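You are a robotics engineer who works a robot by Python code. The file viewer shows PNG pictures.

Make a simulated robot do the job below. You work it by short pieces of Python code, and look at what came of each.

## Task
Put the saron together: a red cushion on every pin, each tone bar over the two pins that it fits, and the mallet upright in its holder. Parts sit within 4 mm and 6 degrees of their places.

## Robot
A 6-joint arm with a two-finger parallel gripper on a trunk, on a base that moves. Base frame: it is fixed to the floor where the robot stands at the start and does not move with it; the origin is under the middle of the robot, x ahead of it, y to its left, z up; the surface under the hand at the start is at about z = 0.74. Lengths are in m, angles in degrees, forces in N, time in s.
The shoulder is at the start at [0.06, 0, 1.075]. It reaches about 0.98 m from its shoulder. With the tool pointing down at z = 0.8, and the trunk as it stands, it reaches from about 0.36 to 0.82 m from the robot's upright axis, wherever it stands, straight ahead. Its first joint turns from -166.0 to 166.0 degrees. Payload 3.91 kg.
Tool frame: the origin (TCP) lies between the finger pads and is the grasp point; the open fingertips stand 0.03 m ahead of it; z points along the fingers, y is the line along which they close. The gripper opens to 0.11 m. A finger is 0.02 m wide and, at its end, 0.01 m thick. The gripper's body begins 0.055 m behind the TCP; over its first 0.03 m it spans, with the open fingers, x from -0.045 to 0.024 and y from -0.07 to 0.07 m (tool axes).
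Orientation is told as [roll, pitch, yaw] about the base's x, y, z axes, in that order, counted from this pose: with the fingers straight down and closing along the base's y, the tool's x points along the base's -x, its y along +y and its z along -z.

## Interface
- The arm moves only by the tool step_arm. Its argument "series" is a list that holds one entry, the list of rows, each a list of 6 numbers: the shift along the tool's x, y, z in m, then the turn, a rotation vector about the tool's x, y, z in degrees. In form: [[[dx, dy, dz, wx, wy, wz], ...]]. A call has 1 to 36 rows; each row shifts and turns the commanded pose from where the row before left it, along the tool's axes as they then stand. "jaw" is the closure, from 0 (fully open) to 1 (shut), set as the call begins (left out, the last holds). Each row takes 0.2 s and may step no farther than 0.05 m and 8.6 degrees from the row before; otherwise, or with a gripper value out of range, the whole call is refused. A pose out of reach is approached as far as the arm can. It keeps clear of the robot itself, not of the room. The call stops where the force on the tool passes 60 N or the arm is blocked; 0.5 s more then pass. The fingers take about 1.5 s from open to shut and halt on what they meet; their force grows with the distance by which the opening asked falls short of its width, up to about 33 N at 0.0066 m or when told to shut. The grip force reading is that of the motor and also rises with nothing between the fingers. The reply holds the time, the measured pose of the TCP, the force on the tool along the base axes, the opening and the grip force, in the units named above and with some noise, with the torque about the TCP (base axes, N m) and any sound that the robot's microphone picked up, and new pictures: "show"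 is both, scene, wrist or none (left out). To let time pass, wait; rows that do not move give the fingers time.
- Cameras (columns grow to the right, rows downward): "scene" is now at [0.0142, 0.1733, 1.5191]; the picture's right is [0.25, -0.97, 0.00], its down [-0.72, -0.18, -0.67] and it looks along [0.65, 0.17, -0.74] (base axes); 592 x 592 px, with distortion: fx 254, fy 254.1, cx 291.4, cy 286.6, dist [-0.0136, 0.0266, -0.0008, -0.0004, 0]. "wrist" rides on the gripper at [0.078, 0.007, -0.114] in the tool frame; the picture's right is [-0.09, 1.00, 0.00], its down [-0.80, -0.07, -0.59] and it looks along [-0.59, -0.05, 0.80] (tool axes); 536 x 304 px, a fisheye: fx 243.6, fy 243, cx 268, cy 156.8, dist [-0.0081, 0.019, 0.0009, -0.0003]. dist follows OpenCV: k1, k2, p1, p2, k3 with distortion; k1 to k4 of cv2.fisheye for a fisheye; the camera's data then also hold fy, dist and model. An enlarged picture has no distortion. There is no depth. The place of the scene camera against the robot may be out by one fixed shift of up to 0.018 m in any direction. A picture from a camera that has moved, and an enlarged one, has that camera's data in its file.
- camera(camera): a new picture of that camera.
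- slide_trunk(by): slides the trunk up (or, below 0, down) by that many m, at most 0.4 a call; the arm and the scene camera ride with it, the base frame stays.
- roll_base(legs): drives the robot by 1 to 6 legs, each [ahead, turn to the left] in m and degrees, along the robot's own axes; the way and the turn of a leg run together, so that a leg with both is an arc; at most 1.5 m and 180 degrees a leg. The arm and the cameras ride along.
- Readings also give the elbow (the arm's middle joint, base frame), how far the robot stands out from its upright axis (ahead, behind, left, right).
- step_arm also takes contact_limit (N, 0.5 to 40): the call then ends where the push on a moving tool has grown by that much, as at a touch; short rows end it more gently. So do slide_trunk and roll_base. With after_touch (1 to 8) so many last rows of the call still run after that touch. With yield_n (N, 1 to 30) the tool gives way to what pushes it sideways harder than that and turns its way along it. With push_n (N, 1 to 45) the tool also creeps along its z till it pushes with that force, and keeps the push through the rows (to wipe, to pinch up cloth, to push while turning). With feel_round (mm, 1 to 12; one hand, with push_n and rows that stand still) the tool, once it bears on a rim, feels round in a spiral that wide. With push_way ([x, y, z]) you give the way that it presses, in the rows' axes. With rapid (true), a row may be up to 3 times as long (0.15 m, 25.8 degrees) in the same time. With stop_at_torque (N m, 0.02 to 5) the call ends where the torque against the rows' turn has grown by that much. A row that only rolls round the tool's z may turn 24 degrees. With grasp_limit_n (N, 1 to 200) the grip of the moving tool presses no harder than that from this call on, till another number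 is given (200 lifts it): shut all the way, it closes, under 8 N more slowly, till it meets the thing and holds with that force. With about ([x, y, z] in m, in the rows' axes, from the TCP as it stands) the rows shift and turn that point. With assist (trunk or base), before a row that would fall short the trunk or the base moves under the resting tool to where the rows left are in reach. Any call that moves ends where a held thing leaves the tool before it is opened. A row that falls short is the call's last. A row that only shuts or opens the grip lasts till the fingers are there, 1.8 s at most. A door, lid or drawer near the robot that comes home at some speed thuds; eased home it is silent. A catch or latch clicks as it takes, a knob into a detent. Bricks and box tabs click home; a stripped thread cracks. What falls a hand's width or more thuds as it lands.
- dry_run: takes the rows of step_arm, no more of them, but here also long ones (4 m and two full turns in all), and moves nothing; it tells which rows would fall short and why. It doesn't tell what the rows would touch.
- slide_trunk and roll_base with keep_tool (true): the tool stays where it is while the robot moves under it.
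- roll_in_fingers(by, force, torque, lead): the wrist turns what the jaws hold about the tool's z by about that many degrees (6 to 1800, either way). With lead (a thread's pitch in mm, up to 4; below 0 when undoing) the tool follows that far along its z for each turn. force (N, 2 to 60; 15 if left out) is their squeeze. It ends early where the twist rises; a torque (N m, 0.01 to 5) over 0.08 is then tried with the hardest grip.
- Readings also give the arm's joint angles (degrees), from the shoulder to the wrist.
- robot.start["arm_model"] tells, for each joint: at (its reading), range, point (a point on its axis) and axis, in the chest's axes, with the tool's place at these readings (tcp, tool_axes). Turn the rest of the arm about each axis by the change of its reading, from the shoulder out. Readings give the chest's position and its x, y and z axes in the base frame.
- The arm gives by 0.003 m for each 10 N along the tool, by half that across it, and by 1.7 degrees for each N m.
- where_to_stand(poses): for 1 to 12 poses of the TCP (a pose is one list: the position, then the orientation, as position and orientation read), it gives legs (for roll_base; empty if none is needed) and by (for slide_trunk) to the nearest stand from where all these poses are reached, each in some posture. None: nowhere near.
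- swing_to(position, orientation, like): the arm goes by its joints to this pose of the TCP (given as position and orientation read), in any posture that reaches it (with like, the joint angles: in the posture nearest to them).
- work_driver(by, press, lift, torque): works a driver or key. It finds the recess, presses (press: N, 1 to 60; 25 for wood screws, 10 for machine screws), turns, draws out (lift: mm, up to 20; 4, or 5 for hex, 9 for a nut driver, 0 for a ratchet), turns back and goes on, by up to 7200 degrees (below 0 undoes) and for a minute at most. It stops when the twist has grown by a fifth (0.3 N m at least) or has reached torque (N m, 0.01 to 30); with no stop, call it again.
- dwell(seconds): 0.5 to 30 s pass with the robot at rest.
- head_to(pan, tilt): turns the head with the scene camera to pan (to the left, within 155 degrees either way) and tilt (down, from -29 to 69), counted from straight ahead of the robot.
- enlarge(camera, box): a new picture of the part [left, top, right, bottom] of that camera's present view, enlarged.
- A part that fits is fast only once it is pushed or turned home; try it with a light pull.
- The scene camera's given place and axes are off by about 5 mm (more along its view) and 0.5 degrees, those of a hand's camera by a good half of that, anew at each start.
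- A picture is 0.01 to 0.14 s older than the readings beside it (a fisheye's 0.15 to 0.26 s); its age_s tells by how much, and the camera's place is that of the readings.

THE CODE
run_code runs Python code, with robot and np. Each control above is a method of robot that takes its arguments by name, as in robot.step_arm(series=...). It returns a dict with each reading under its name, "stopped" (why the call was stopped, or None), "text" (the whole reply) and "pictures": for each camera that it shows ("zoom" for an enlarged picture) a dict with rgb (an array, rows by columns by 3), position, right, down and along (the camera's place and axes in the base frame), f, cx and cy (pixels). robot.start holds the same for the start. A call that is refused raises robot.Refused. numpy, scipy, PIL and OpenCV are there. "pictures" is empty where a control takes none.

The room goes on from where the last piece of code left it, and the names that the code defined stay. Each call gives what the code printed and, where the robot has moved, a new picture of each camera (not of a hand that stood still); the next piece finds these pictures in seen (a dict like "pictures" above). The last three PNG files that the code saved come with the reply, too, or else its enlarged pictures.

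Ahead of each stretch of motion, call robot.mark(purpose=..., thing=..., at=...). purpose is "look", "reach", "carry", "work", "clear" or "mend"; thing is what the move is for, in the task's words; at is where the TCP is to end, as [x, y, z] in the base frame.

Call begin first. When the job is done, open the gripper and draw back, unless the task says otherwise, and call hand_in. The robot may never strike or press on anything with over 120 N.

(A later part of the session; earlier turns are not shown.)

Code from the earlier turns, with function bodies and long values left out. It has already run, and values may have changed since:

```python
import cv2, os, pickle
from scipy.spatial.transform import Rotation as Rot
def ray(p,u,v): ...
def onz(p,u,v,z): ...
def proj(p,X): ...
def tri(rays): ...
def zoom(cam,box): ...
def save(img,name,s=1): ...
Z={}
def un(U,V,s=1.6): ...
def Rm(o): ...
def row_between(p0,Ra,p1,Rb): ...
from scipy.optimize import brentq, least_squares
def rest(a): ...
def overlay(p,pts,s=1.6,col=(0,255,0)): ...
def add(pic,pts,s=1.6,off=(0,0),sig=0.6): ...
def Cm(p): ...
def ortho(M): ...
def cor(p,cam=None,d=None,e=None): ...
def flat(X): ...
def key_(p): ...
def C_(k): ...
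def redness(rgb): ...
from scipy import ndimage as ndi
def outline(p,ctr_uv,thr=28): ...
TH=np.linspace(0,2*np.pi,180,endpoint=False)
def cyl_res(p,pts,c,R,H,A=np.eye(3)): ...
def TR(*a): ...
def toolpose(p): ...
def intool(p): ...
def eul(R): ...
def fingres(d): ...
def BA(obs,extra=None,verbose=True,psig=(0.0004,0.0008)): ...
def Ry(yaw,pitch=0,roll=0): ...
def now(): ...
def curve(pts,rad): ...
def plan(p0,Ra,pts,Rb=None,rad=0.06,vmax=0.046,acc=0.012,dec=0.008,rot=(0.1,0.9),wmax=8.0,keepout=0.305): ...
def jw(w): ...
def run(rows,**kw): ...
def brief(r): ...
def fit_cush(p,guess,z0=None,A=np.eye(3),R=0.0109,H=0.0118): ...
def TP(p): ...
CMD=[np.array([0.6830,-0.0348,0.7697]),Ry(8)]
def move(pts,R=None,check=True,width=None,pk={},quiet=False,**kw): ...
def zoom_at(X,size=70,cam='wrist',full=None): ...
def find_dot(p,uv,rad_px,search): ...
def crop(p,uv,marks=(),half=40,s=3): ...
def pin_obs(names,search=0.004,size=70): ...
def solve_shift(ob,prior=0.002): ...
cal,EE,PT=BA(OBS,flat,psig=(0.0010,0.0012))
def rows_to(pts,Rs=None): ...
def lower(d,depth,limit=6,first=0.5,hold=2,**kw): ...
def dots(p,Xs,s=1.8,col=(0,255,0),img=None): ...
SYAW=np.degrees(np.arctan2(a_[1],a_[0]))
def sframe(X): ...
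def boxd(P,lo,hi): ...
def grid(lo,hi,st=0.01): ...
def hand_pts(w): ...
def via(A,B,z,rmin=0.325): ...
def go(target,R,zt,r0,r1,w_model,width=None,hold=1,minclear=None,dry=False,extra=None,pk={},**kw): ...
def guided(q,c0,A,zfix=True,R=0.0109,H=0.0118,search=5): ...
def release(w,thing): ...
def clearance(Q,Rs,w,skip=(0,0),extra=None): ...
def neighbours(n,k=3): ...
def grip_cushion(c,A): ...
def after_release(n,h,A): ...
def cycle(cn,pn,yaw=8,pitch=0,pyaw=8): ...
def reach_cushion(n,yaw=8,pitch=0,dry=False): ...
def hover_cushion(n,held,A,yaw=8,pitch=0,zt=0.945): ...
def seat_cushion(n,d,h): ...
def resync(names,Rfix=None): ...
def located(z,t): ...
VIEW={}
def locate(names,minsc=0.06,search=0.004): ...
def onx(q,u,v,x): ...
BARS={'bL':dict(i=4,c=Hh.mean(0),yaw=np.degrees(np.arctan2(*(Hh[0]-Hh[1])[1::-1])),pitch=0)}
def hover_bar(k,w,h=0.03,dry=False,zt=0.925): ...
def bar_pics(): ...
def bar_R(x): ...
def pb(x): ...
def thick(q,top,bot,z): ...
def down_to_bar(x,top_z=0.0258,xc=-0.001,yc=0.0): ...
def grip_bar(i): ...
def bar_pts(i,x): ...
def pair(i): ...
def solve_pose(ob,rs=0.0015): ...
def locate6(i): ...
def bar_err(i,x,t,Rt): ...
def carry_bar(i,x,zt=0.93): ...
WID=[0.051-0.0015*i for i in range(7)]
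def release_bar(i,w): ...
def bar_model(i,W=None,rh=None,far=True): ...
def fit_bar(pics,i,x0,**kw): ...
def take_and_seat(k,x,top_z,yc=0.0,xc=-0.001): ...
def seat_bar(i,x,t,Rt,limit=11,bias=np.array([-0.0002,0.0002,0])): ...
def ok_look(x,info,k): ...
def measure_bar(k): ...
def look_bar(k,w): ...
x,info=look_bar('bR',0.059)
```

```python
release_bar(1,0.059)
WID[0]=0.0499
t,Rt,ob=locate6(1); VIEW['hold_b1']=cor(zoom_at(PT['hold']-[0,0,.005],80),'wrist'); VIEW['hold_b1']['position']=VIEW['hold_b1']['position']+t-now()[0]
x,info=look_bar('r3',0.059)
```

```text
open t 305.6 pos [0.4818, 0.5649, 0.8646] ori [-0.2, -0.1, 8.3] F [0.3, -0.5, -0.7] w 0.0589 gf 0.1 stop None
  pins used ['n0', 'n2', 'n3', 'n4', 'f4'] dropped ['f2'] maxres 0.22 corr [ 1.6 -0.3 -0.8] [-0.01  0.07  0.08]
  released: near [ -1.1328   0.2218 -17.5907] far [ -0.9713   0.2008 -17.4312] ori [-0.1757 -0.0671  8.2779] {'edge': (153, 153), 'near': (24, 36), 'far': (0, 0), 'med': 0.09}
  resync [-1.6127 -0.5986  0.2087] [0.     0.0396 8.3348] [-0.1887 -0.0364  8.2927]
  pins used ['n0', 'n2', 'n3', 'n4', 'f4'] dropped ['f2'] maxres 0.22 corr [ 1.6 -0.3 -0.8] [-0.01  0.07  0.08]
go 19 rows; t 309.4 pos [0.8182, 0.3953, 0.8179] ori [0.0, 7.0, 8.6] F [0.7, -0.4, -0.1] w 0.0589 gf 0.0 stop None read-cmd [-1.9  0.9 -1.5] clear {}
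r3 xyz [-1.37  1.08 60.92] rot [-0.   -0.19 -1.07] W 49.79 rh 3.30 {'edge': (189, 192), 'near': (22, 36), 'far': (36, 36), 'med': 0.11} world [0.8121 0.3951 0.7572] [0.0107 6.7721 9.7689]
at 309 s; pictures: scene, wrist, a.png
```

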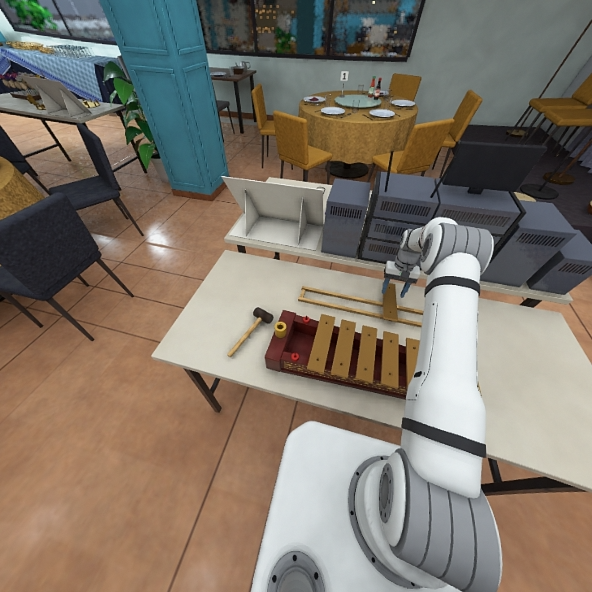

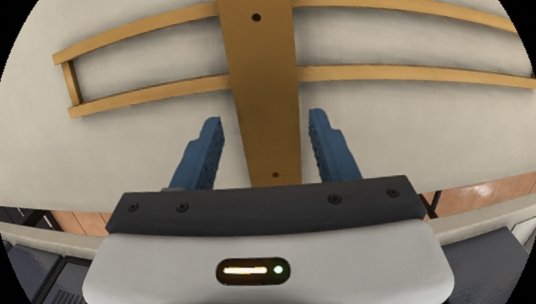

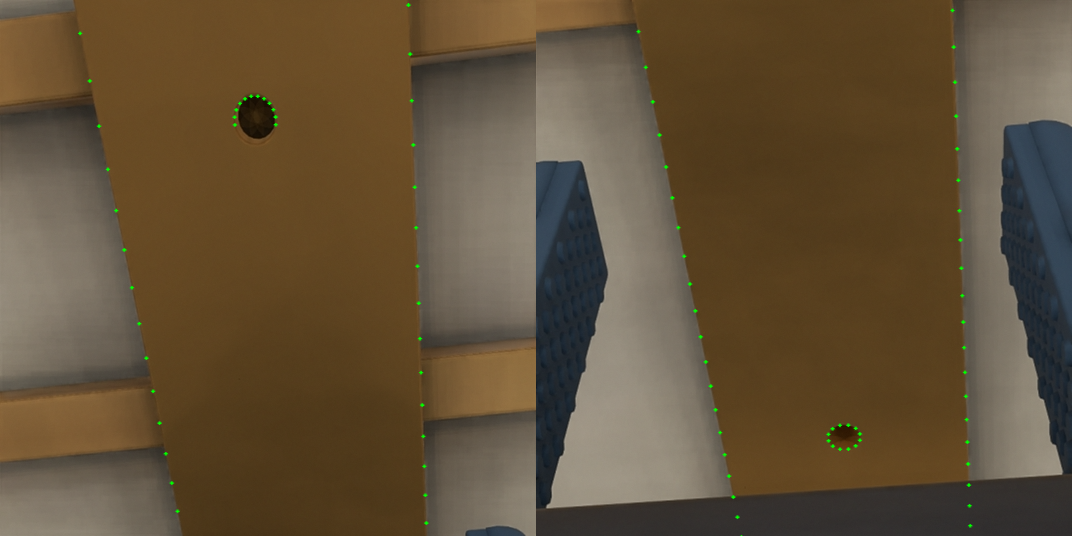

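```python
ok_look(x,info,'r3')
def locate6(i):
    names=[r_+str(j) for j in range(7) for r_ in 'nf' if 0<abs(j-i)<=(3 if i else 4)]
    ob=[o for o in pin_obs(names,0.0035) if o['sc']>0.08]
    t,Rt,res,e=solve_pose(ob); keep=np.abs(res).max(1)<0.5
    ob2=[o for o,k in zip(ob,keep) if k]; t,Rt,res,e=solve_pose(ob2)
    print('  pins used',[o['n'] for o in ob2],'dropped',[o['n'] for o,k in zip(ob,keep) if not k],'maxres',np.abs(res).max(),'corr',np.round(e[:3]*1e3,1),np.round(np.degrees(e[3:]),2))
    return t,Rt,ob2
WID[0]=x[6]
r=down_to_bar(x,0.0245); assert np.linalg.norm(r['mean force'])<4
grip_bar(0)
BP=bar_pics(); x1,info=fit_bar(BP,0,np.array([-0.001,0,0.0245,0,0,0]),show='a'); print('  gripped',pb(x1),info); assert info['near'][0]>=18 and info['med']<0.3
x2,t,Rt,ob,info=carry_bar(0,x1)
```

```text
down t 310.9 pos [0.8141, 0.3952, 0.7832] ori [0.2, 6.5, 9.5] F [-1.2, 0.3, -0.2] w 0.0589 gf 0.0 stop None [0.08, 0.01, -0.05]
grip t 312.0 pos [0.8143, 0.3952, 0.7829] ori [0.3, 6.5, 9.5] F [1.4, 2.7, 0.8] w 0.0498 gf 33.0 stop None
  gripped xyz [ 0.06 -0.18 25.08] rot [-0.    0.31  0.05] W 49.79 rh 3.30 {'edge': (131, 137), 'near': (23, 36), 'far': (0, 0), 'med': 0.22}
go 23 rows; t 316.7 pos [0.4735, 0.6325, 0.8882] ori [0.2, -0.2, 8.2] F [0.8, 0.1, -7.1] w 0.0498 gf 33.3 stop None read-cmd [-1.1  0.9 -0.4] clear {'holder': 12.1, 'table': 6.7, 'pins': 8.0}
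  mean F [0.19, -0.22, -8.09] [-0.01, -0.04, 0.01]
  in hand xyz [ 0.06 -0.15 24.81] rot [-0.    0.12  0.02] W 49.79 rh 3.30 {'edge': (130, 130), 'near': (26, 36), 'far': (0, 0), 'med': 0.1}
  pins used ['n1', 'n2', 'f2', 'n3', 'f3', 'n4', 'f4'] dropped [] maxres 0.32 corr [ 2.  -0.6  0.5] [0.04 0.02 0.16]
  near hole - pin [-0.6775 -0.1344  7.9244] far hole - pin [-0.5898 -0.2352  7.9566] bar ori [ 0.0482 -0.0191  8.2568]
at 317 s; pictures: scene, wrist, a.png
```

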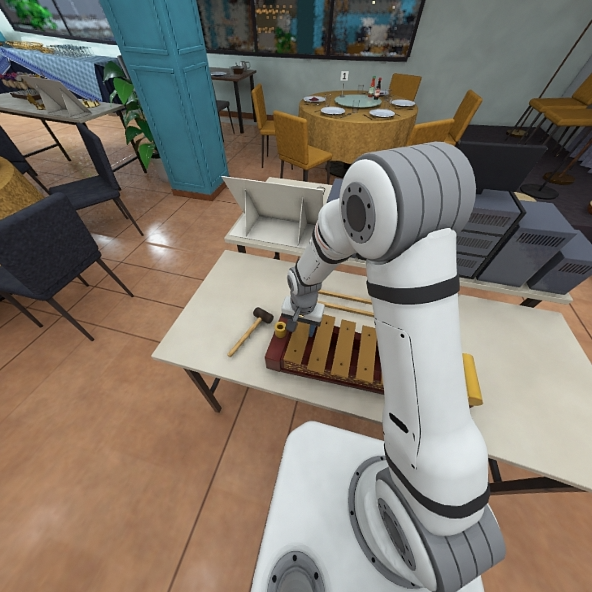

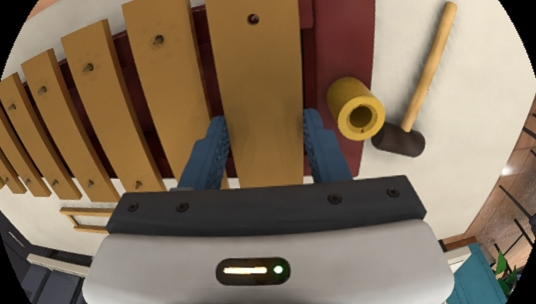

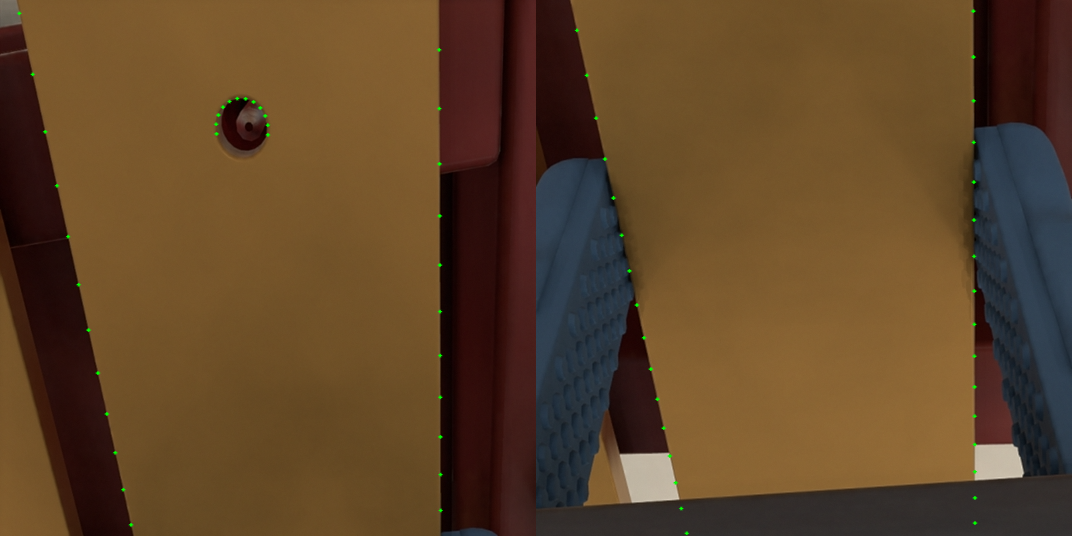

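```python
def located6(z,t,Rt):
    q=TP(z); q.update(position=t+Rt@q['position'],right=Rt@q['right'],down=Rt@q['down'],along=Rt@q['along']); return q
VIEW['hold_b0']=located6(zoom('wrist',[315,68,395,148]),t,Rt)
VIEW['head_b0']=located6(zoom('wrist',[360,95,440,175]),t,Rt)
VIEW['end_b0']=located6(zoom('wrist',[405,0,485,80]),t,Rt)
r,ok=seat_bar(0,x2,t,Rt); print(ok)
if ok:
    release_bar(0,0.056)
    t,Rt,ob=locate6(0); VIEW['hold_b0s']=located6(zoom('wrist',[325,75,425,175]),t,Rt)
save(np.hstack([VIEW[k]['rgb'] for k in ['hold_b0','head_b0','end_b0']]),'b')
```

```text
seat t 319.1 pos [0.4733, 0.6329, 0.8628] ori [0.2, -0.2, 8.2] F [-1.9, 0.9, -4.3] w 0.0498 gf 32.8 stop None [-0.17, 0.07, -5.56] [0.02, 0.23, 0.03]
  in hand xyz [ 0.06 -0.15 24.82] rot [-0.    0.15  0.02] W 49.79 rh 3.30 {'edge': (130, 130), 'near': (15, 36), 'far': (0, 0), 'med': 0.08}
  pins used ['n1', 'n2', 'n3', 'f3', 'f4'] dropped ['f2'] maxres 0.27 corr [ 1.5 -0.5 -1.1] [ 0.02  0.12 -0.  ]
  near hole - pin [ -0.0862  -0.1596 -17.4759] far hole - pin [ -0.008   -0.196  -17.3067] bar ori [ 0.0688 -0.0752  8.2834]
True
open t 320.5 pos [0.4733, 0.633, 0.8626] ori [0.2, -0.2, 8.2] F [0.4, -0.7, -0.7] w 0.0561 gf 0.0 stop None
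  pins used ['n1', 'n2', 'n3', 'f3', 'f4'] dropped ['f2'] maxres 0.28 corr [ 1.5 -0.5 -1. ] [0.02 0.12 0.01]
  released: near [  0.1529   0.0556 -17.4307] far [  0.2276   0.0433 -17.3197] ori [ 0.0427 -0.0514  8.2934] {'edge': (152, 152), 'near': (12, 36), 'far': (0, 0), 'med': 0.08}
  resync [ 0.3826  0.4387 -0.7534] [-0.0001 -0.3122  8.4012] [ 0.1207 -0.1921  8.2615]
  pins used ['n1', 'n2', 'n3', 'f3', 'f4'] dropped ['f2'] maxres 0.29 corr [ 1.5 -0.5 -1. ] [0.02 0.11 0.01]
at 320 s; pictures: scene, wrist, b.png
```

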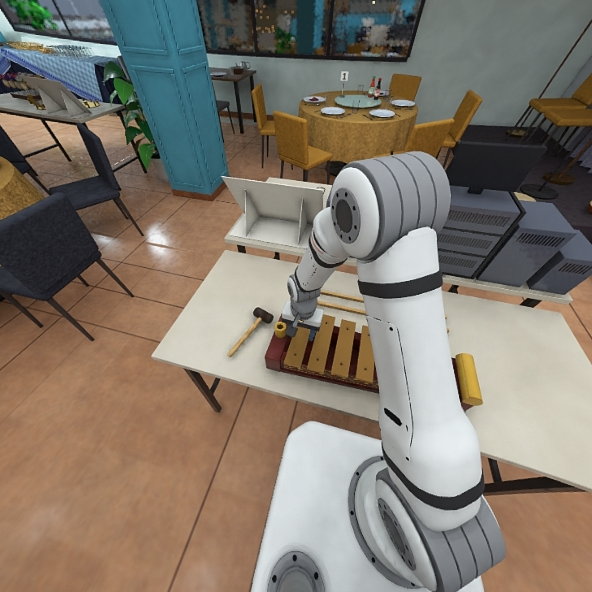

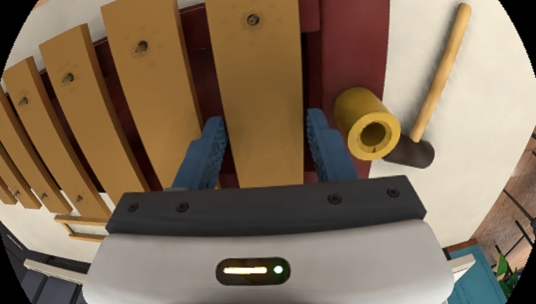

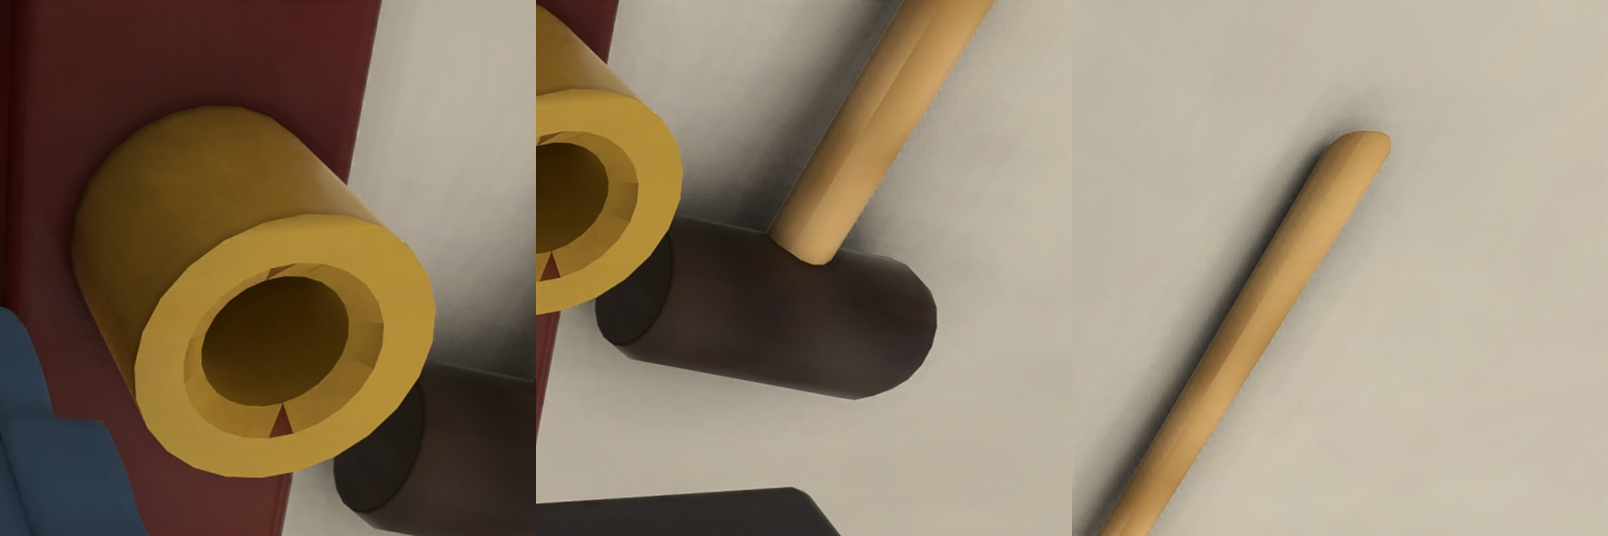

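```python
def edge_pts(q,X,Nrm,Tg,sr):
    a=ndi.gaussian_filter(q['rgb'].astype(float),(0.8,0.8,0)); uv=proj(q,X); tg=proj(q,X+Tg*1e-4)-uv; n=np.c_[tg[:,1],-tg[:,0]]; n/=np.linalg.norm(n,axis=1)[:,None]
    s=np.arange(-sr,sr+.01,.25); PP=uv[:,None]+n[:,None]*s[None,:,None]; ok=((PP>1)&(PP<a.shape[0]-2)).all((1,2))
    val=np.stack([ndi.map_coordinates(a[...,k],[PP[...,1],PP[...,0]],order=1,mode='nearest') for k in range(3)],-1)
    dv=np.linalg.norm(np.gradient(val,axis=1),axis=2); k=dv.argmax(1); w=np.clip(dv-0.5*dv.max(1,keepdims=True),0,None)*(np.abs(s[None]-s[k][:,None])<2); off=(w*s).sum(1)/(w.sum(1)+1e-9)
    ok&=dv.max(1)>0.8
    return ok,uv+n*off[:,None],n
U_=np.c_[np.cos(TH),np.sin(TH),0*TH][::2]; V_=np.c_[-np.sin(TH),np.cos(TH),0*TH][::2]
def fit_holder(views,h,searches=(14,7,3),free=range(6)):
    h=np.array(h,float); free=list(free)
    def model(h): return np.r_[h[:3]+U_*h[3],h[:3]-[0,0,h[5]]+U_*h[4]]
    for sr in searches:
        ms=[edge_pts(q,model(h),None,np.r_[V_,V_],sr) for q in views]
        def F(y):
            hh=h.copy(); hh[free]=y; return np.concatenate([((proj(q,model(hh))-p)*n).sum(1)[ok] for q,(ok,p,n) in zip(views,ms)])
        s=least_squares(F,h[free],x_scale=0.001,loss='cauchy',f_scale=max(1,sr/4)); h[free]=s.x
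    return h,np.median(np.abs(s.fun))
hv=[VIEW[k] for k in ['hold_b0','hold_b0s','hold_f0','hold_f1','hold_b1']]
HF,m=fit_holder(hv,[*PT['hold'],0.019,0.0095,0.003]); print(HF,m,sframe(HF[:3]))
for q in hv: print(fit_holder([q],HF,(5,3),free=[0,1,2]))
save(np.hstack([dots(q,list(HF[:3]+U_[::3]*HF[3])+list(HF[:3]-[0,0,HF[5]]+U_[::3]*HF[4]),s=1) for q in hv[:3]]),'a')
qs=cor(Z['s2mal']); 
def sm(U,V): return ray(qs,*un(U-947.2,V))
print('head right cap',tri([sm(1570,329),ray(VIEW['mal_f0'],1139-1072,360),ray(VIEW['hold_b0'],379,445)]))
print('handle end',tri([sm(1103,727),ray(C_('mal'),*un(226,688))]))
print('handle at head',tri([sm(1448,322),ray(VIEW['mal_f0'],1252-1072,328),ray(VIEW['head_b0'],803-536,242)]))
print('holder base', thick(qs,(1676-947.2,404),(1678-947.2,480),HF[2]))
```

```text
[0.465  0.6987 0.8573 0.0179 0.0089 0.003 ] 0.7036969582608619 [[0.0003 0.2716 0.8573]]
(array([0.465 , 0.6988, 0.8573, 0.0179, 0.0089, 0.003 ]), np.float64(0.2002828607368276))
(array([0.4649, 0.6987, 0.8572, 0.0179, 0.0089, 0.003 ]), np.float64(0.17692338935859914))
(array([0.465 , 0.6986, 0.8569, 0.0179, 0.0089, 0.003 ]), np.float64(0.2989418421816197))
(array([0.4651, 0.6989, 0.8572, 0.0179, 0.0089, 0.003 ]), np.float64(0.09109495098775539))
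(array([0.4651, 0.699 , 0.8574, 0.0179, 0.0089, 0.003 ]), np.float64(0.18417544949279896))
head right cap (array([0.5328, 0.7737, 0.7592]), [np.float64(0.00042676488684985364), np.float64(0.0001609140338755096), np.float64(0.000545181563226913)])
handle end (array([0.3536, 0.8391, 0.7463]), [np.float64(0.0002856779266799993), np.float64(0.0002856779266798135)])
handle at head (array([0.5195, 0.8125, 0.7566]), [np.float64(8.406984766782036e-05), np.float64(0.00038936611122242096), np.float64(0.00035231007451089403)])
holder base 0.040057718819320264
at 320 s; pictures: a.png
```

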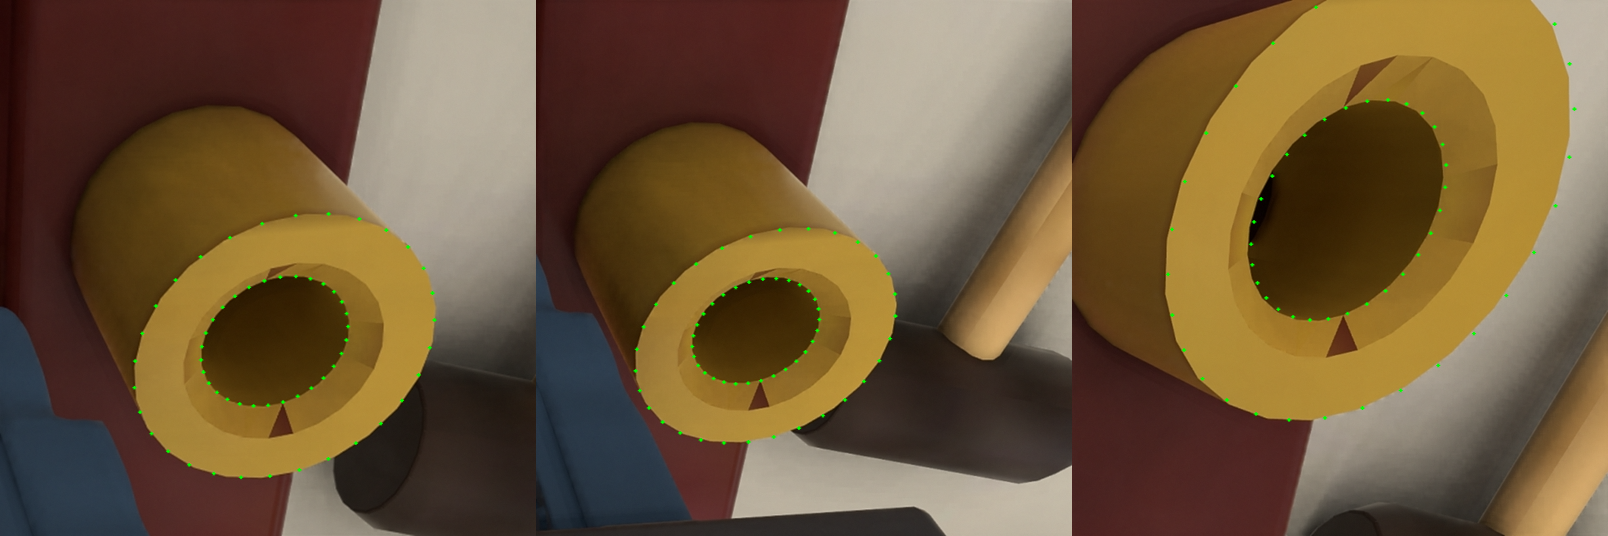

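```python
def handle_sil(q,E,u,rad,ss):
    X=E+np.outer(ss,u); w=np.cross(u,q['position']-E); dist=np.linalg.norm(w); w/=dist; m=np.cross(w,u)
    k=rad/dist; side=np.sqrt(1-k*k)
    return np.r_[X+rad*(side*w+k*m),X+rad*(-side*w+k*m)]
def fit_handle(views,E,u,rad=0.008,searches=(12,5,3),fixrad=False,prior=None):
    u=u/np.linalg.norm(u); e1=np.cross(u,[0.3,0.9,0.3]); e1/=np.linalg.norm(e1); e2=np.cross(u,e1); y=np.array([0,0,0,0,rad])
    def un_(y): uu=u+y[2]*e1+y[3]*e2; return E+y[0]*e1+y[1]*e2,uu/np.linalg.norm(uu),(rad if fixrad else y[4])
    for sr in searches:
        ms=[edge_pts(q,handle_sil(q,*un_(y),ss),None,np.tile(un_(y)[1],(2*len(ss),1)),sr) for q,ss in views]
        F=lambda y:np.r_[np.concatenate([((proj(q,handle_sil(q,*un_(y),ss))-p)*n).sum(1)[ok] for (q,ss),(ok,p,n) in zip(views,ms)]),y[:4]/[.005,.005,.05,.05]*0.3,(y[4]-rad)/0.001*0.3]
        s=least_squares(F,y,x_scale=0.001,loss='cauchy',f_scale=max(0.6,sr/4)); y=s.x
    return (*un_(y),np.median(np.abs(s.fun[:-5])))
E0=np.array([0.3536,0.8391,0.7463]); u0=np.array([0.5195,0.8125,0.7566])-E0
SS=np.arange(0.008,0.162,0.002)
qs=cor(zoom('scene',[215,290,300,375]))
ME,MU,MR,m=fit_handle([(VIEW[k],SS) for k in ['head_b0','end_b0','mal_f0','mal_n0']]+[(cor(Z['s2mal']),SS),(C_('mal'),SS)],E0,u0)
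myaw=np.degrees(np.arctan2(MU[1],MU[0])); mel=np.degrees(np.arcsin(MU[2])); print(ME,MU,MR,m,myaw,mel)
cap=np.array([0.5328,0.7737,0.7592]); SHD=(cap-ME)@MU; HL=np.linalg.norm(cap-ME-SHD*MU); print('head at',SHD,'half length',HL)
TH30=30; SG=0.137; Rg=Ry(myaw,TH30-mel); gp=ME+SG*MU; GP=np.array([-0.001,0,0.022]); tcp_g=gp-Rg@GP
def mallet_pts(E,u,w):
    n=np.cross(u,w); c=[np.cos(t)*w+np.sin(t)*n for t in np.radians(np.arange(0,360,45))]; c2=[np.cos(t)*u+np.sin(t)*n for t in np.radians(np.arange(0,360,30))]
    return np.array([E+s*u+0.008*d for s in np.arange(0,0.17,0.01) for d in c]+[E+SHD*u+s*w+0.0205*d for s in np.linspace(-HL,HL,7) for d in c2])
ut=Rg.T@MU; Et=Rg.T@(ME-tcp_g); MP=mallet_pts(Et,ut,np.array([0,1.,0])); print(tcp_g,Et,ut)
hov=tcp_g-Rg[:,2]*0.04
rows1,Q1,Rs1=plan(CMD[0],CMD[1],[[*CMD[0][:2],0.93],[*(tcp_g-Rg[:,2]*0.13)[:2],0.93],tcp_g-Rg[:,2]*0.09,hov],Rg,rad=[0.035,0.06,0.03],dec=0.006,rot=(0.22,0.8))
print(len(rows1),clearance(Q1,Rs1,0.056),robot.dry_run(series=[rows1])['text'], clearance([hov,tcp_g],[Rg,Rg],0.056))
Rp=Ry(SYAW+90,TH30-90); print(Rp@ut)
tcp_h=HF[:3]+[0,0,0.010]-Rp@Et; print(tcp_h)
rows2,Q2,Rs2=plan(tcp_g,Rg,[tcp_g+[0,0,0.13],[tcp_g[0]-0.01,tcp_g[1]-0.03,tcp_h[2]+0.035],tcp_h+[0,0,0.035],tcp_h],Rp,rad=[0.05,0.07,0.025],acc=0.007,dec=0.005,rot=(0.12,0.85),wmax=7.5)
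print(len(rows2),clearance(Q2,Rs2,0.016,extra=MP))
def coarse(Q,Rs,k,p0,Ra):
    idx=list(range(k-1,len(Q)-1,k))+[len(Q)-1]; out=[]
    for i in idx: out.append([float(v) for v in row_between(p0,Ra,Q[i],Rs[i])]); p0,Ra=Q[i],Rs[i]
    return out
full=coarse(Q1,Rs1,3,*CMD)+[[0,0,0.04,0,0,0]]+coarse(Q2,Rs2,2,tcp_g,Rg)+[[float(v) for v in row_between(tcp_h,Rp,tcp_h-[0,0,.05],Rp)],[0,0,-0.1,0,0,0]]
print(len(full),robot.dry_run(series=[full])['text'])
```

```text
[0.3539 0.8402 0.7436] [ 0.9835 -0.1644  0.0751] 0.007798202048389758 0.9327240287702565 -9.487917460997002 4.309519131877535
head at 0.1880130535039804 half length 0.0360916923507766
[0.4972 0.8162 0.7742] [0.1176 0.     0.0905] [-0.866  0.    -0.5  ]
13 {'roll': 400.3, 'box': 24.0, 'holder': 3.1, 'table': 38.5, 'pins': 47.6} every row is in reach {'roll': 542.1, 'box': -1.6, 'holder': 34.2, 'table': 2.5, 'pins': 92.6}
[-0. -0.  1.]
[0.4678 0.6794 1.0144]
31 {'roll': 362.4, 'box': -1.2, 'holder': 8.5, 'table': 3.9, 'pins': 87.5}
24 every row is in reach
at 320 s; pictures: scene, wrist, 952_zoom.png
```

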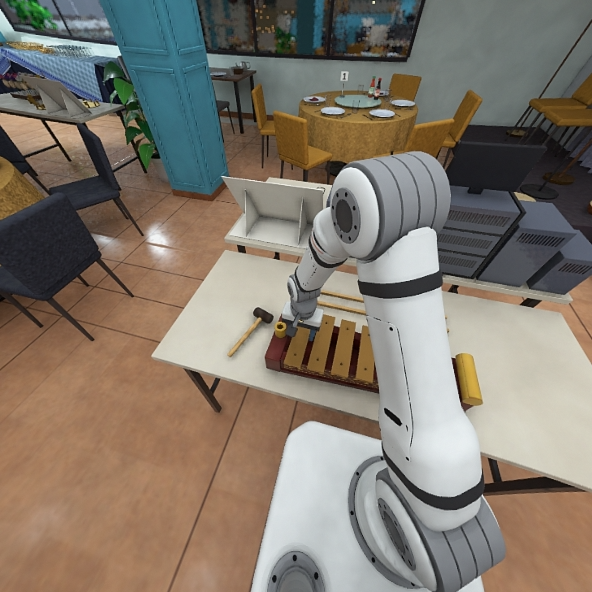

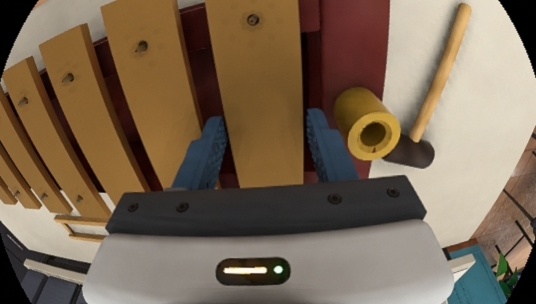

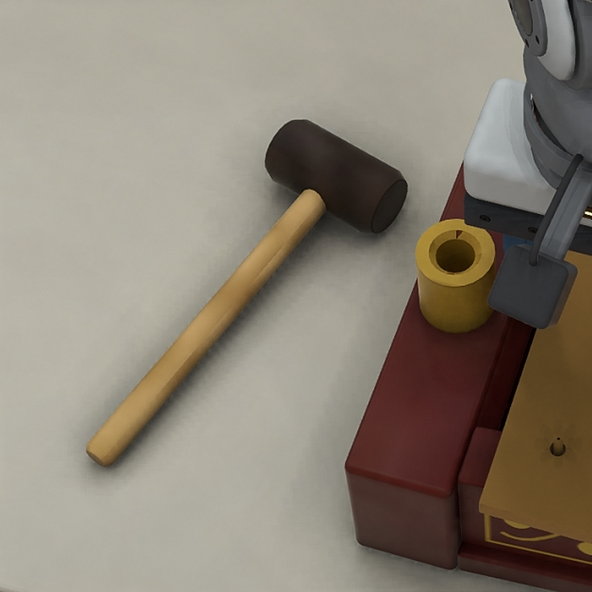

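```python
qw=TP(seen['wrist']); print('plate corners',[onz(qw,u,v,-0.055)*1e3 for u,v in [(123,191),(411,175)]])
qs2=cor(Z['s2mal'])
print('block corners',[sframe(onz(qs2,*un(U-947.2,V),0.8185)) for U,V in [(1501,745),(1703,222)]],[sframe(onz(VIEW['hold_b0'],u,v,0.8175)) for u,v in [(380,2),(281,533)]])
def hand_pts(w):
    f=np.r_[grid([-.011,w/2,.005],[.009,w/2+.01,.032],.005),grid([-.012,w/2,-.055],[.011,w/2+.0145,.005])]
    return np.r_[f,f*[1,-1,1],grid([-.045,-.07,-.12],[.024,.07,-.055],.012),grid([.055,-.015,-.15],[.105,.03,-.095],.015)]
def grasp_pose(th,roll,sg,gz):
    R=Rot.from_rotvec(MU*np.radians(roll)).as_matrix()@Ry(myaw,th-mel); return ME+sg*MU-R@[-0.001,0,gz],R
for th in (10,15,20,25):
    for roll in (0,-6,-10):
        for sg in (0.13,):
            p,R=grasp_pose(th,roll,sg,0.023); print(th,roll,sg,clearance([p],[R],0.034))
```

```text
plate corners [array([ 24.3284, -53.1751, -55.    ]), array([ 22.8865,  56.0891, -55.    ])]
block corners [array([[-0.0936,  0.2923,  0.8185]]), array([[0.0899, 0.2925, 0.8185]])] [array([[-0.0294,  0.293 ,  0.8175]]), array([[0.0572, 0.293 , 0.8175]])]
10 0 0.13 {'roll': 560.5, 'box': 11.8, 'holder': 32.2, 'table': 4.9, 'pins': 98.0}
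10 -6 0.13 {'roll': 568.3, 'box': 21.9, 'holder': 40.6, 'table': 2.1, 'pins': 107.6}
10 -10 0.13 {'roll': 573.6, 'box': 28.6, 'holder': 46.6, 'table': 0.4, 'pins': 112.8}
15 0 0.13 {'roll': 557.4, 'box': 7.1, 'holder': 32.1, 'table': 4.1, 'pins': 94.8}
15 -6 0.13 {'roll': 565.9, 'box': 16.8, 'holder': 40.8, 'table': 1.4, 'pins': 105.0}
15 -10 0.13 {'roll': 570.9, 'box': 23.3, 'holder': 46.9, 'table': -0.4, 'pins': 109.9}
20 0 0.13 {'roll': 553.7, 'box': 3.9, 'holder': 32.1, 'table': 3.5, 'pins': 93.1}
20 -6 0.13 {'roll': 563.7, 'box': 11.8, 'holder': 40.9, 'table': 0.7, 'pins': 102.8}
20 -10 0.13 {'roll': 568.2, 'box': 18.0, 'holder': 46.9, 'table': -1.0, 'pins': 107.4}
25 0 0.13 {'roll': 549.9, 'box': 2.2, 'holder': 32.2, 'table': 2.9, 'pins': 92.6}
25 -6 0.13 {'roll': 560.9, 'box': 8.0, 'holder': 41.0, 'table': 0.1, 'pins': 100.9}
25 -10 0.13 {'roll': 565.6, 'box': 13.0, 'holder': 47.3, 'table': -1.6, 'pins': 105.1}
at 320 s; pictures: none, as the robot has not moved
```

```python
def hand_pts(w):
    f=np.r_[grid([-.011,w/2,.005],[.009,w/2+.01,.032],.005),grid([-.012,w/2,-.055],[.011,w/2+.0145,.005])]
    return np.r_[f,f*[1,-1,1],grid([-.045,-.06,-.12],[.024,.06,-.055],.012),grid([.055,-.015,-.15],[.105,.03,-.095],.015)]
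THM=20; SG=0.137
tcp_g,Rg=grasp_pose(THM,0,SG,0.022); ut=Rg.T@MU; Et=Rg.T@(ME-tcp_g); MP=mallet_pts(Et,ut,np.array([0,1.,0]))
hov=tcp_g-Rg[:,2]*0.04
rows1,Q1,Rs1=plan(CMD[0],CMD[1],[[*CMD[0][:2],0.93],[*(tcp_g-Rg[:,2]*0.13)[:2],0.93],tcp_g-Rg[:,2]*0.085,hov],Rg,rad=[0.035,0.055,0.03],dec=0.006,rot=(0.22,0.8))
print(len(rows1),clearance(Q1,Rs1,0.056),clearance([hov,tcp_g],[Rg,Rg],0.056))
Rp=Ry(SYAW+90,THM-90); tcp_h=HF[:3]+[0,0,0.010]-Rp@Et
rows2,Q2,Rs2=plan(tcp_g,Rg,[tcp_g+[0,0,0.13],[tcp_g[0]-0.01,tcp_g[1]-0.03,tcp_h[2]+0.035],tcp_h+[0,0,0.035],tcp_h],Rp,rad=[0.05,0.07,0.025],acc=0.007,dec=0.005,rot=(0.12,0.85),wmax=7.5)
print(len(rows2),clearance(Q2,Rs2,0.016,extra=MP),clearance([tcp_h-[0,0,.05]],[Rp],0.05))
full=coarse(Q1,Rs1,3,*CMD)+[[0,0,0.04,0,0,0]]+coarse(Q2,Rs2,2,tcp_g,Rg)+[[float(v) for v in row_between(tcp_h,Rp,tcp_h-[0,0,.05],Rp)],[0,0,-0.08,0,0,0]]
dr=robot.dry_run(series=[full])['text']; print(dr); assert 'every row' in dr
robot.mark(purpose='reach',thing='mallet',at=[float(v) for v in tcp_g])
r=run(rows1+[[0]*6]*3); CMD[0],CMD[1]=Q1[-1].copy(),Rs1[-1]; print(brief(r),np.array(r['position'])-CMD[0],r['joint angles'])
MPs=[TP(zoom('wrist',b)) for b in ([205,0,315,110],[205,85,325,205])]
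Eh,uh,rh_,m=fit_handle([(q,SS) for q in MPs],Et+[0,0,0.04],ut,searches=(25,8,3)); print(Eh,Et+[0,0,.04],uh,ut,rh_,m)
save(np.hstack([dots(q,handle_sil(q,Eh,uh,rh_,SS[::3]),s=1) for q in MPs]),'a')
```

```text
13 {'roll': 409.9, 'box': 23.8, 'holder': 8.9, 'table': 41.6, 'pins': 47.0} {'roll': 561.1, 'box': 11.3, 'holder': 42.1, 'table': 3.0, 'pins': 102.6}
32 {'roll': 352.6, 'box': 12.6, 'holder': 8.5, 'table': 4.0, 'pins': 87.5} {'roll': 338.2, 'box': 77.1, 'holder': 82.6, 'table': 156.1, 'pins': 47.2}
every row is in reach
t 323.7 pos [0.503, 0.8161, 0.8139] ori [0.2, 15.6, -9.3] F [0.3, 0.3, -0.6] w 0.0561 gf 0.1 stop None [-0.0013  0.0011  0.    ] [-41.1, 56.5, 0.0, 82.4, 18.0, 50.2, 47.7]
[ 0.1278 -0.001   0.1088] [0.1277 0.     0.1089] [-0.9421  0.0088 -0.3353] [-0.9397  0.     -0.342 ] 0.007970084922453517 0.22744157548038652
at 324 s; pictures: scene, wrist, a.png
```

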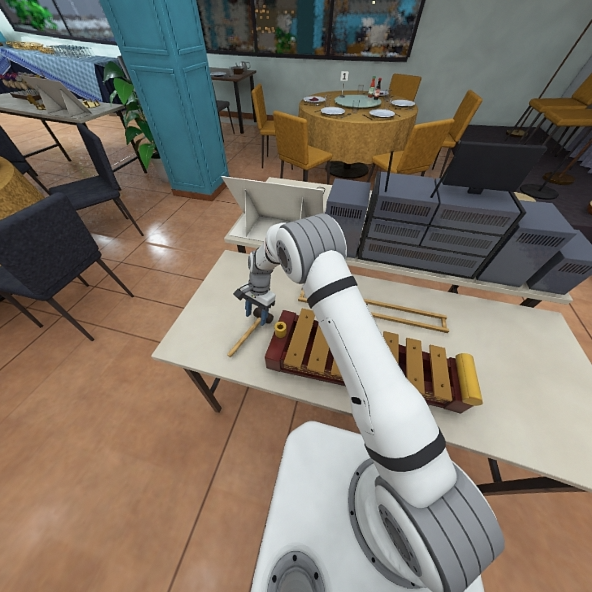

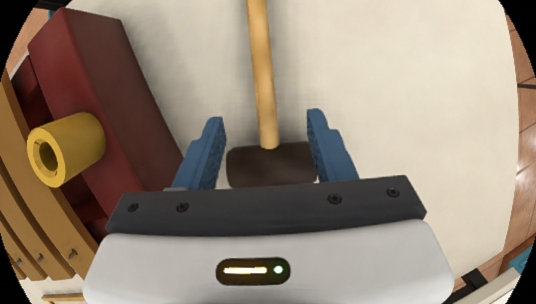

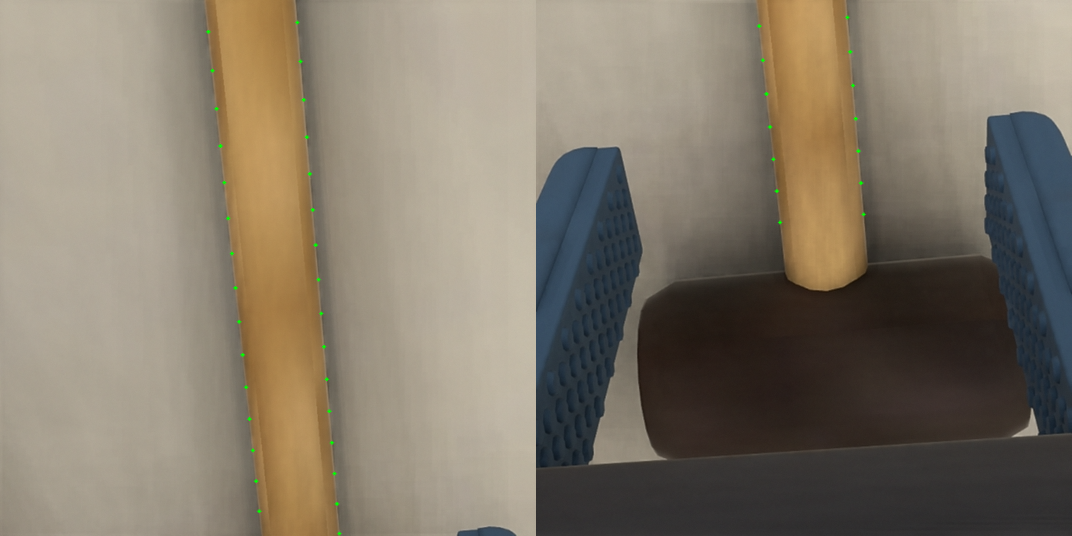

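```python
Rb=CMD[1]@Rot.from_euler('z',-0.5,degrees=True).as_matrix(); p0=CMD[0].copy(); Ra=CMD[1]
dd=Ra@np.array([0,0.0002,0.0400]); fs=[0.22,0.5,0.75,0.92,1.0]
rows,pp,RR=rows_to([p0+dd*f for f in fs]+[p0+dd]*2,[Rb]*7); r=run(rows,jaw=jw(0.032)); CMD[0],CMD[1]=pp,RR; print(brief(r),r.get('mean force'))
assert np.linalg.norm(r['mean force'])<4
r=run([[0]*6],jaw=1.0,grasp_limit_n=200); print(brief(r))
MPs=[TP(zoom('wrist',b)) for b in ([215,0,305,90],[218,75,318,175])]
SH_=np.r_[np.arange(0.05,0.120,0.001)]
Eh,uh,rh_,m=fit_handle([(q,SH_) for q in MPs],Et,ut,rad=0.00797,fixrad=True,searches=(15,6,3)); print(Eh,Et,uh,ut,rh_,m)
save(np.hstack([dots(q,handle_sil(q,Eh,uh,rh_,SH_[::5]),s=1) for q in MPs]),'a')
```

```text
t 325.2 pos [0.4947, 0.8187, 0.7737] ori [0.3, 15.6, -8.8] F [-0.2, 0.0, -0.6] w 0.0318 gf 0.0 stop None [0.26, -0.56, 0.31]
t 326.0 pos [0.4948, 0.8188, 0.7735] ori [0.3, 15.7, -8.8] F [0.3, 0.1, -0.3] w 0.0147 gf 33.2 stop None
[0.1292 0.     0.0648] [0.1277 0.     0.0689] [-0.9515 -0.001  -0.3076] [-0.9397  0.     -0.342 ] 0.00797 0.10878142669778695
at 326 s; pictures: scene, wrist, a.png
```

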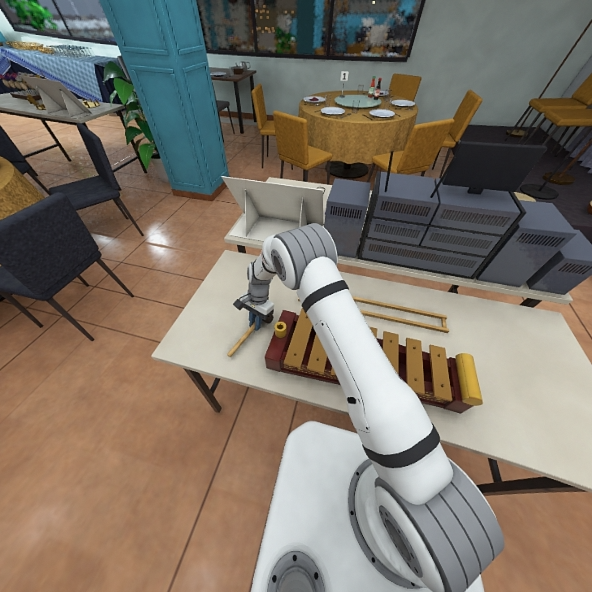

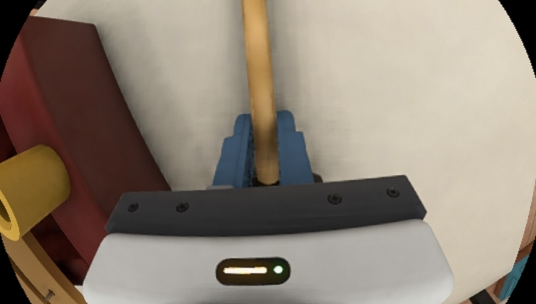

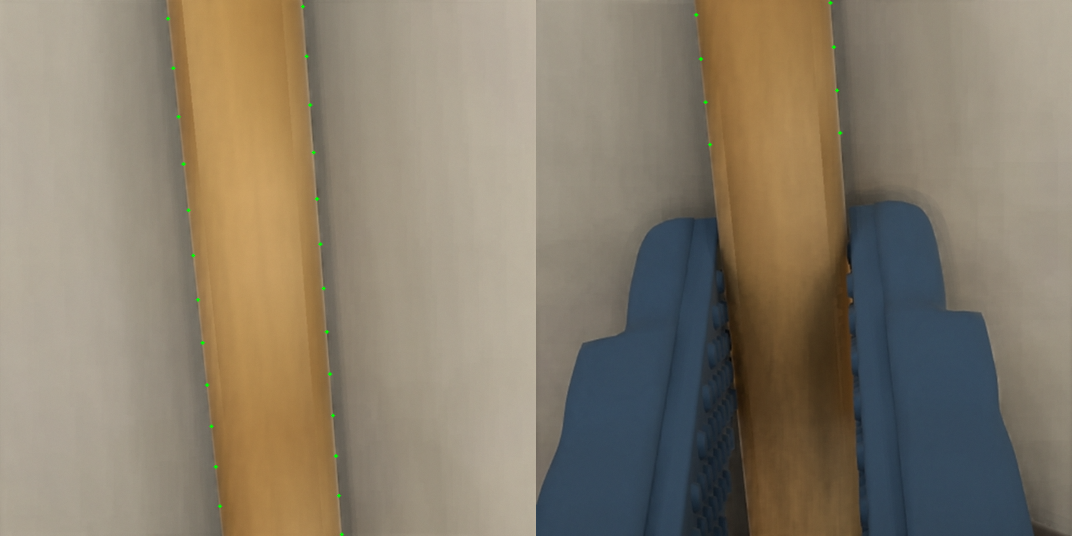

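```python
qn=cor(zoom('scene',[215,290,300,375]))
a=qs['rgb'][330:500,60:230]; b=qn['rgb'][330:500,60:230]
print(cv2.phaseCorrelate(a[70:,:100,2].astype(np.float32),b[70:,:100,2].astype(np.float32)))
save(np.hstack([a,b]),'a',3)
for q in MPs:
    for rad in (0.00797,): print(fit_handle([(q,SH_)],Et,ut,rad=rad,fixrad=True,searches=(15,6,3)))
```

```text
((-0.5891739383003767, -0.1500198843102254), 0.9298141147613526)
(array([ 0.1292, -0.    ,  0.0647]), array([-0.9516, -0.0009, -0.3074]), 0.00797, np.float64(0.11605933103007038))
(array([0.1251, 0.    , 0.0761]), array([-0.9105, -0.001 , -0.4136]), 0.00797, np.float64(0.12071031653720267))
at 326 s; pictures: a.png
```

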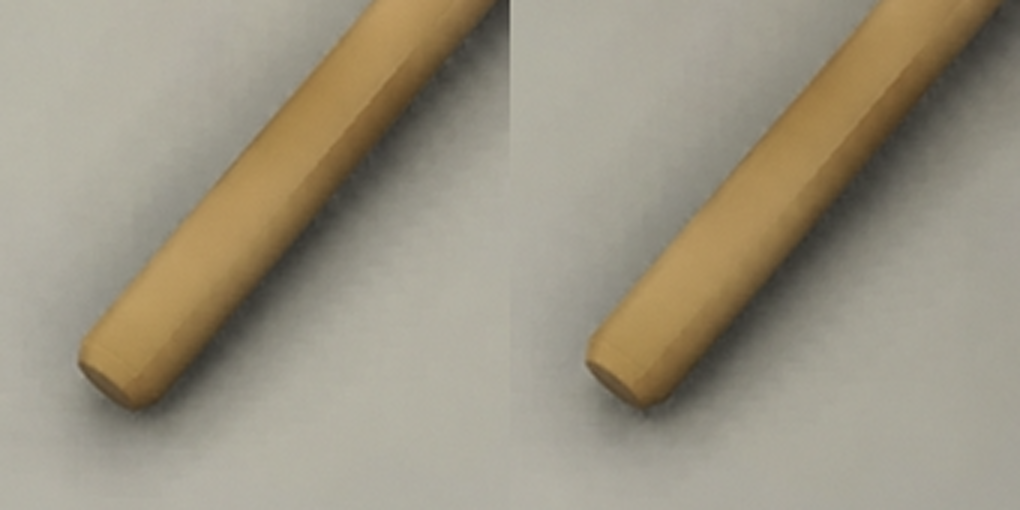

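```python
tn,Rn=now(); pr=np.array(r['position']); print(CMD[0],eul(CMD[1]),tn,eul(Rn),pr)
CMD[0]=0.5*CMD[0]+0.25*tn+0.25*pr; CMD[1]=CMD[1]@Rot.from_rotvec(0.6*Rot.from_matrix(CMD[1].T@Rn).as_rotvec()).as_matrix()
ang=19.6; ut=np.array([-np.cos(np.radians(ang)),0,-np.sin(np.radians(ang))]); Et=CMD[1].T@(np.array([0.3536,0.8394,0.7463])-CMD[0]); print(Et); Et[1]=0
MP=mallet_pts(Et,ut,np.array([0,1.,0]))
Rp=Ry(SYAW+90,ang-90); tcp_h=HF[:3]+[0,0,0.010]-Rp@Et; g0=CMD[0].copy()
rows2,Q2,Rs2=plan(g0,CMD[1],[g0+[0,0,0.13],[g0[0]-0.01,g0[1]-0.03,tcp_h[2]+0.035],tcp_h+[0,0,0.035],tcp_h],Rp,rad=[0.05,0.07,0.025],acc=0.007,dec=0.005,rot=(0.12,0.85),wmax=7.5)
cl=clearance(Q2,Rs2,0.016,extra=MP); dr=robot.dry_run(series=[rows2])['text']; print(len(rows2),cl,dr); assert 'every row' in dr and len(rows2)<=33 and cl['holder']>6
robot.mark(purpose='carry',thing='mallet',at=[float(v) for v in tcp_h-[0,0,0.045]])
r=run(rows2+[[0]*6]*3); CMD[0],CMD[1]=Q2[-1].copy(),Rs2[-1]; print(brief(r),r.get('mean force'),r['ft_torque'],np.array(r['position'])-CMD[0],r['joint angles'])
zs=zoom_at(HF[:3]+[0,0,0.07],size=90,cam='scene'); qs=cor(zs)
tn,Rn=now(); Ew=CMD[0]+Rp@Et
save(dots(qs,list(handle_sil(qs,Ew,np.array([0,0,1.]),0.008,SS[::3]))+list(HF[:3]+U_[::4]*HF[3]),s=1.7),'a')
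```

```text
[0.4936 0.817  0.7754] [ 0.1405 15.6899 -8.9686] [0.4936 0.8177 0.7733] [ 0.2436 15.6808 -8.8241] [0.4948 0.8188 0.7735]
[ 0.1291 -0.0004  0.0654]
32 {'roll': 355.0, 'box': 13.1, 'holder': 8.5, 'table': 6.7, 'pins': 87.5} every row is in reach
t 333.1 pos [0.466, 0.6822, 1.0104] ori [-0.1, -70.3, 98.6] F [-0.5, 1.0, -1.3] w 0.0147 gf 33.1 stop None [-0.06, -0.18, -0.7] [-0.02, 0.01, 0.02] [-0.0017  0.0016 -0.0005] [-17.5, 26.7, 0.0, 133.7, 101.0, 65.2, -159.6]
at 333 s; pictures: scene, wrist, a.png
```

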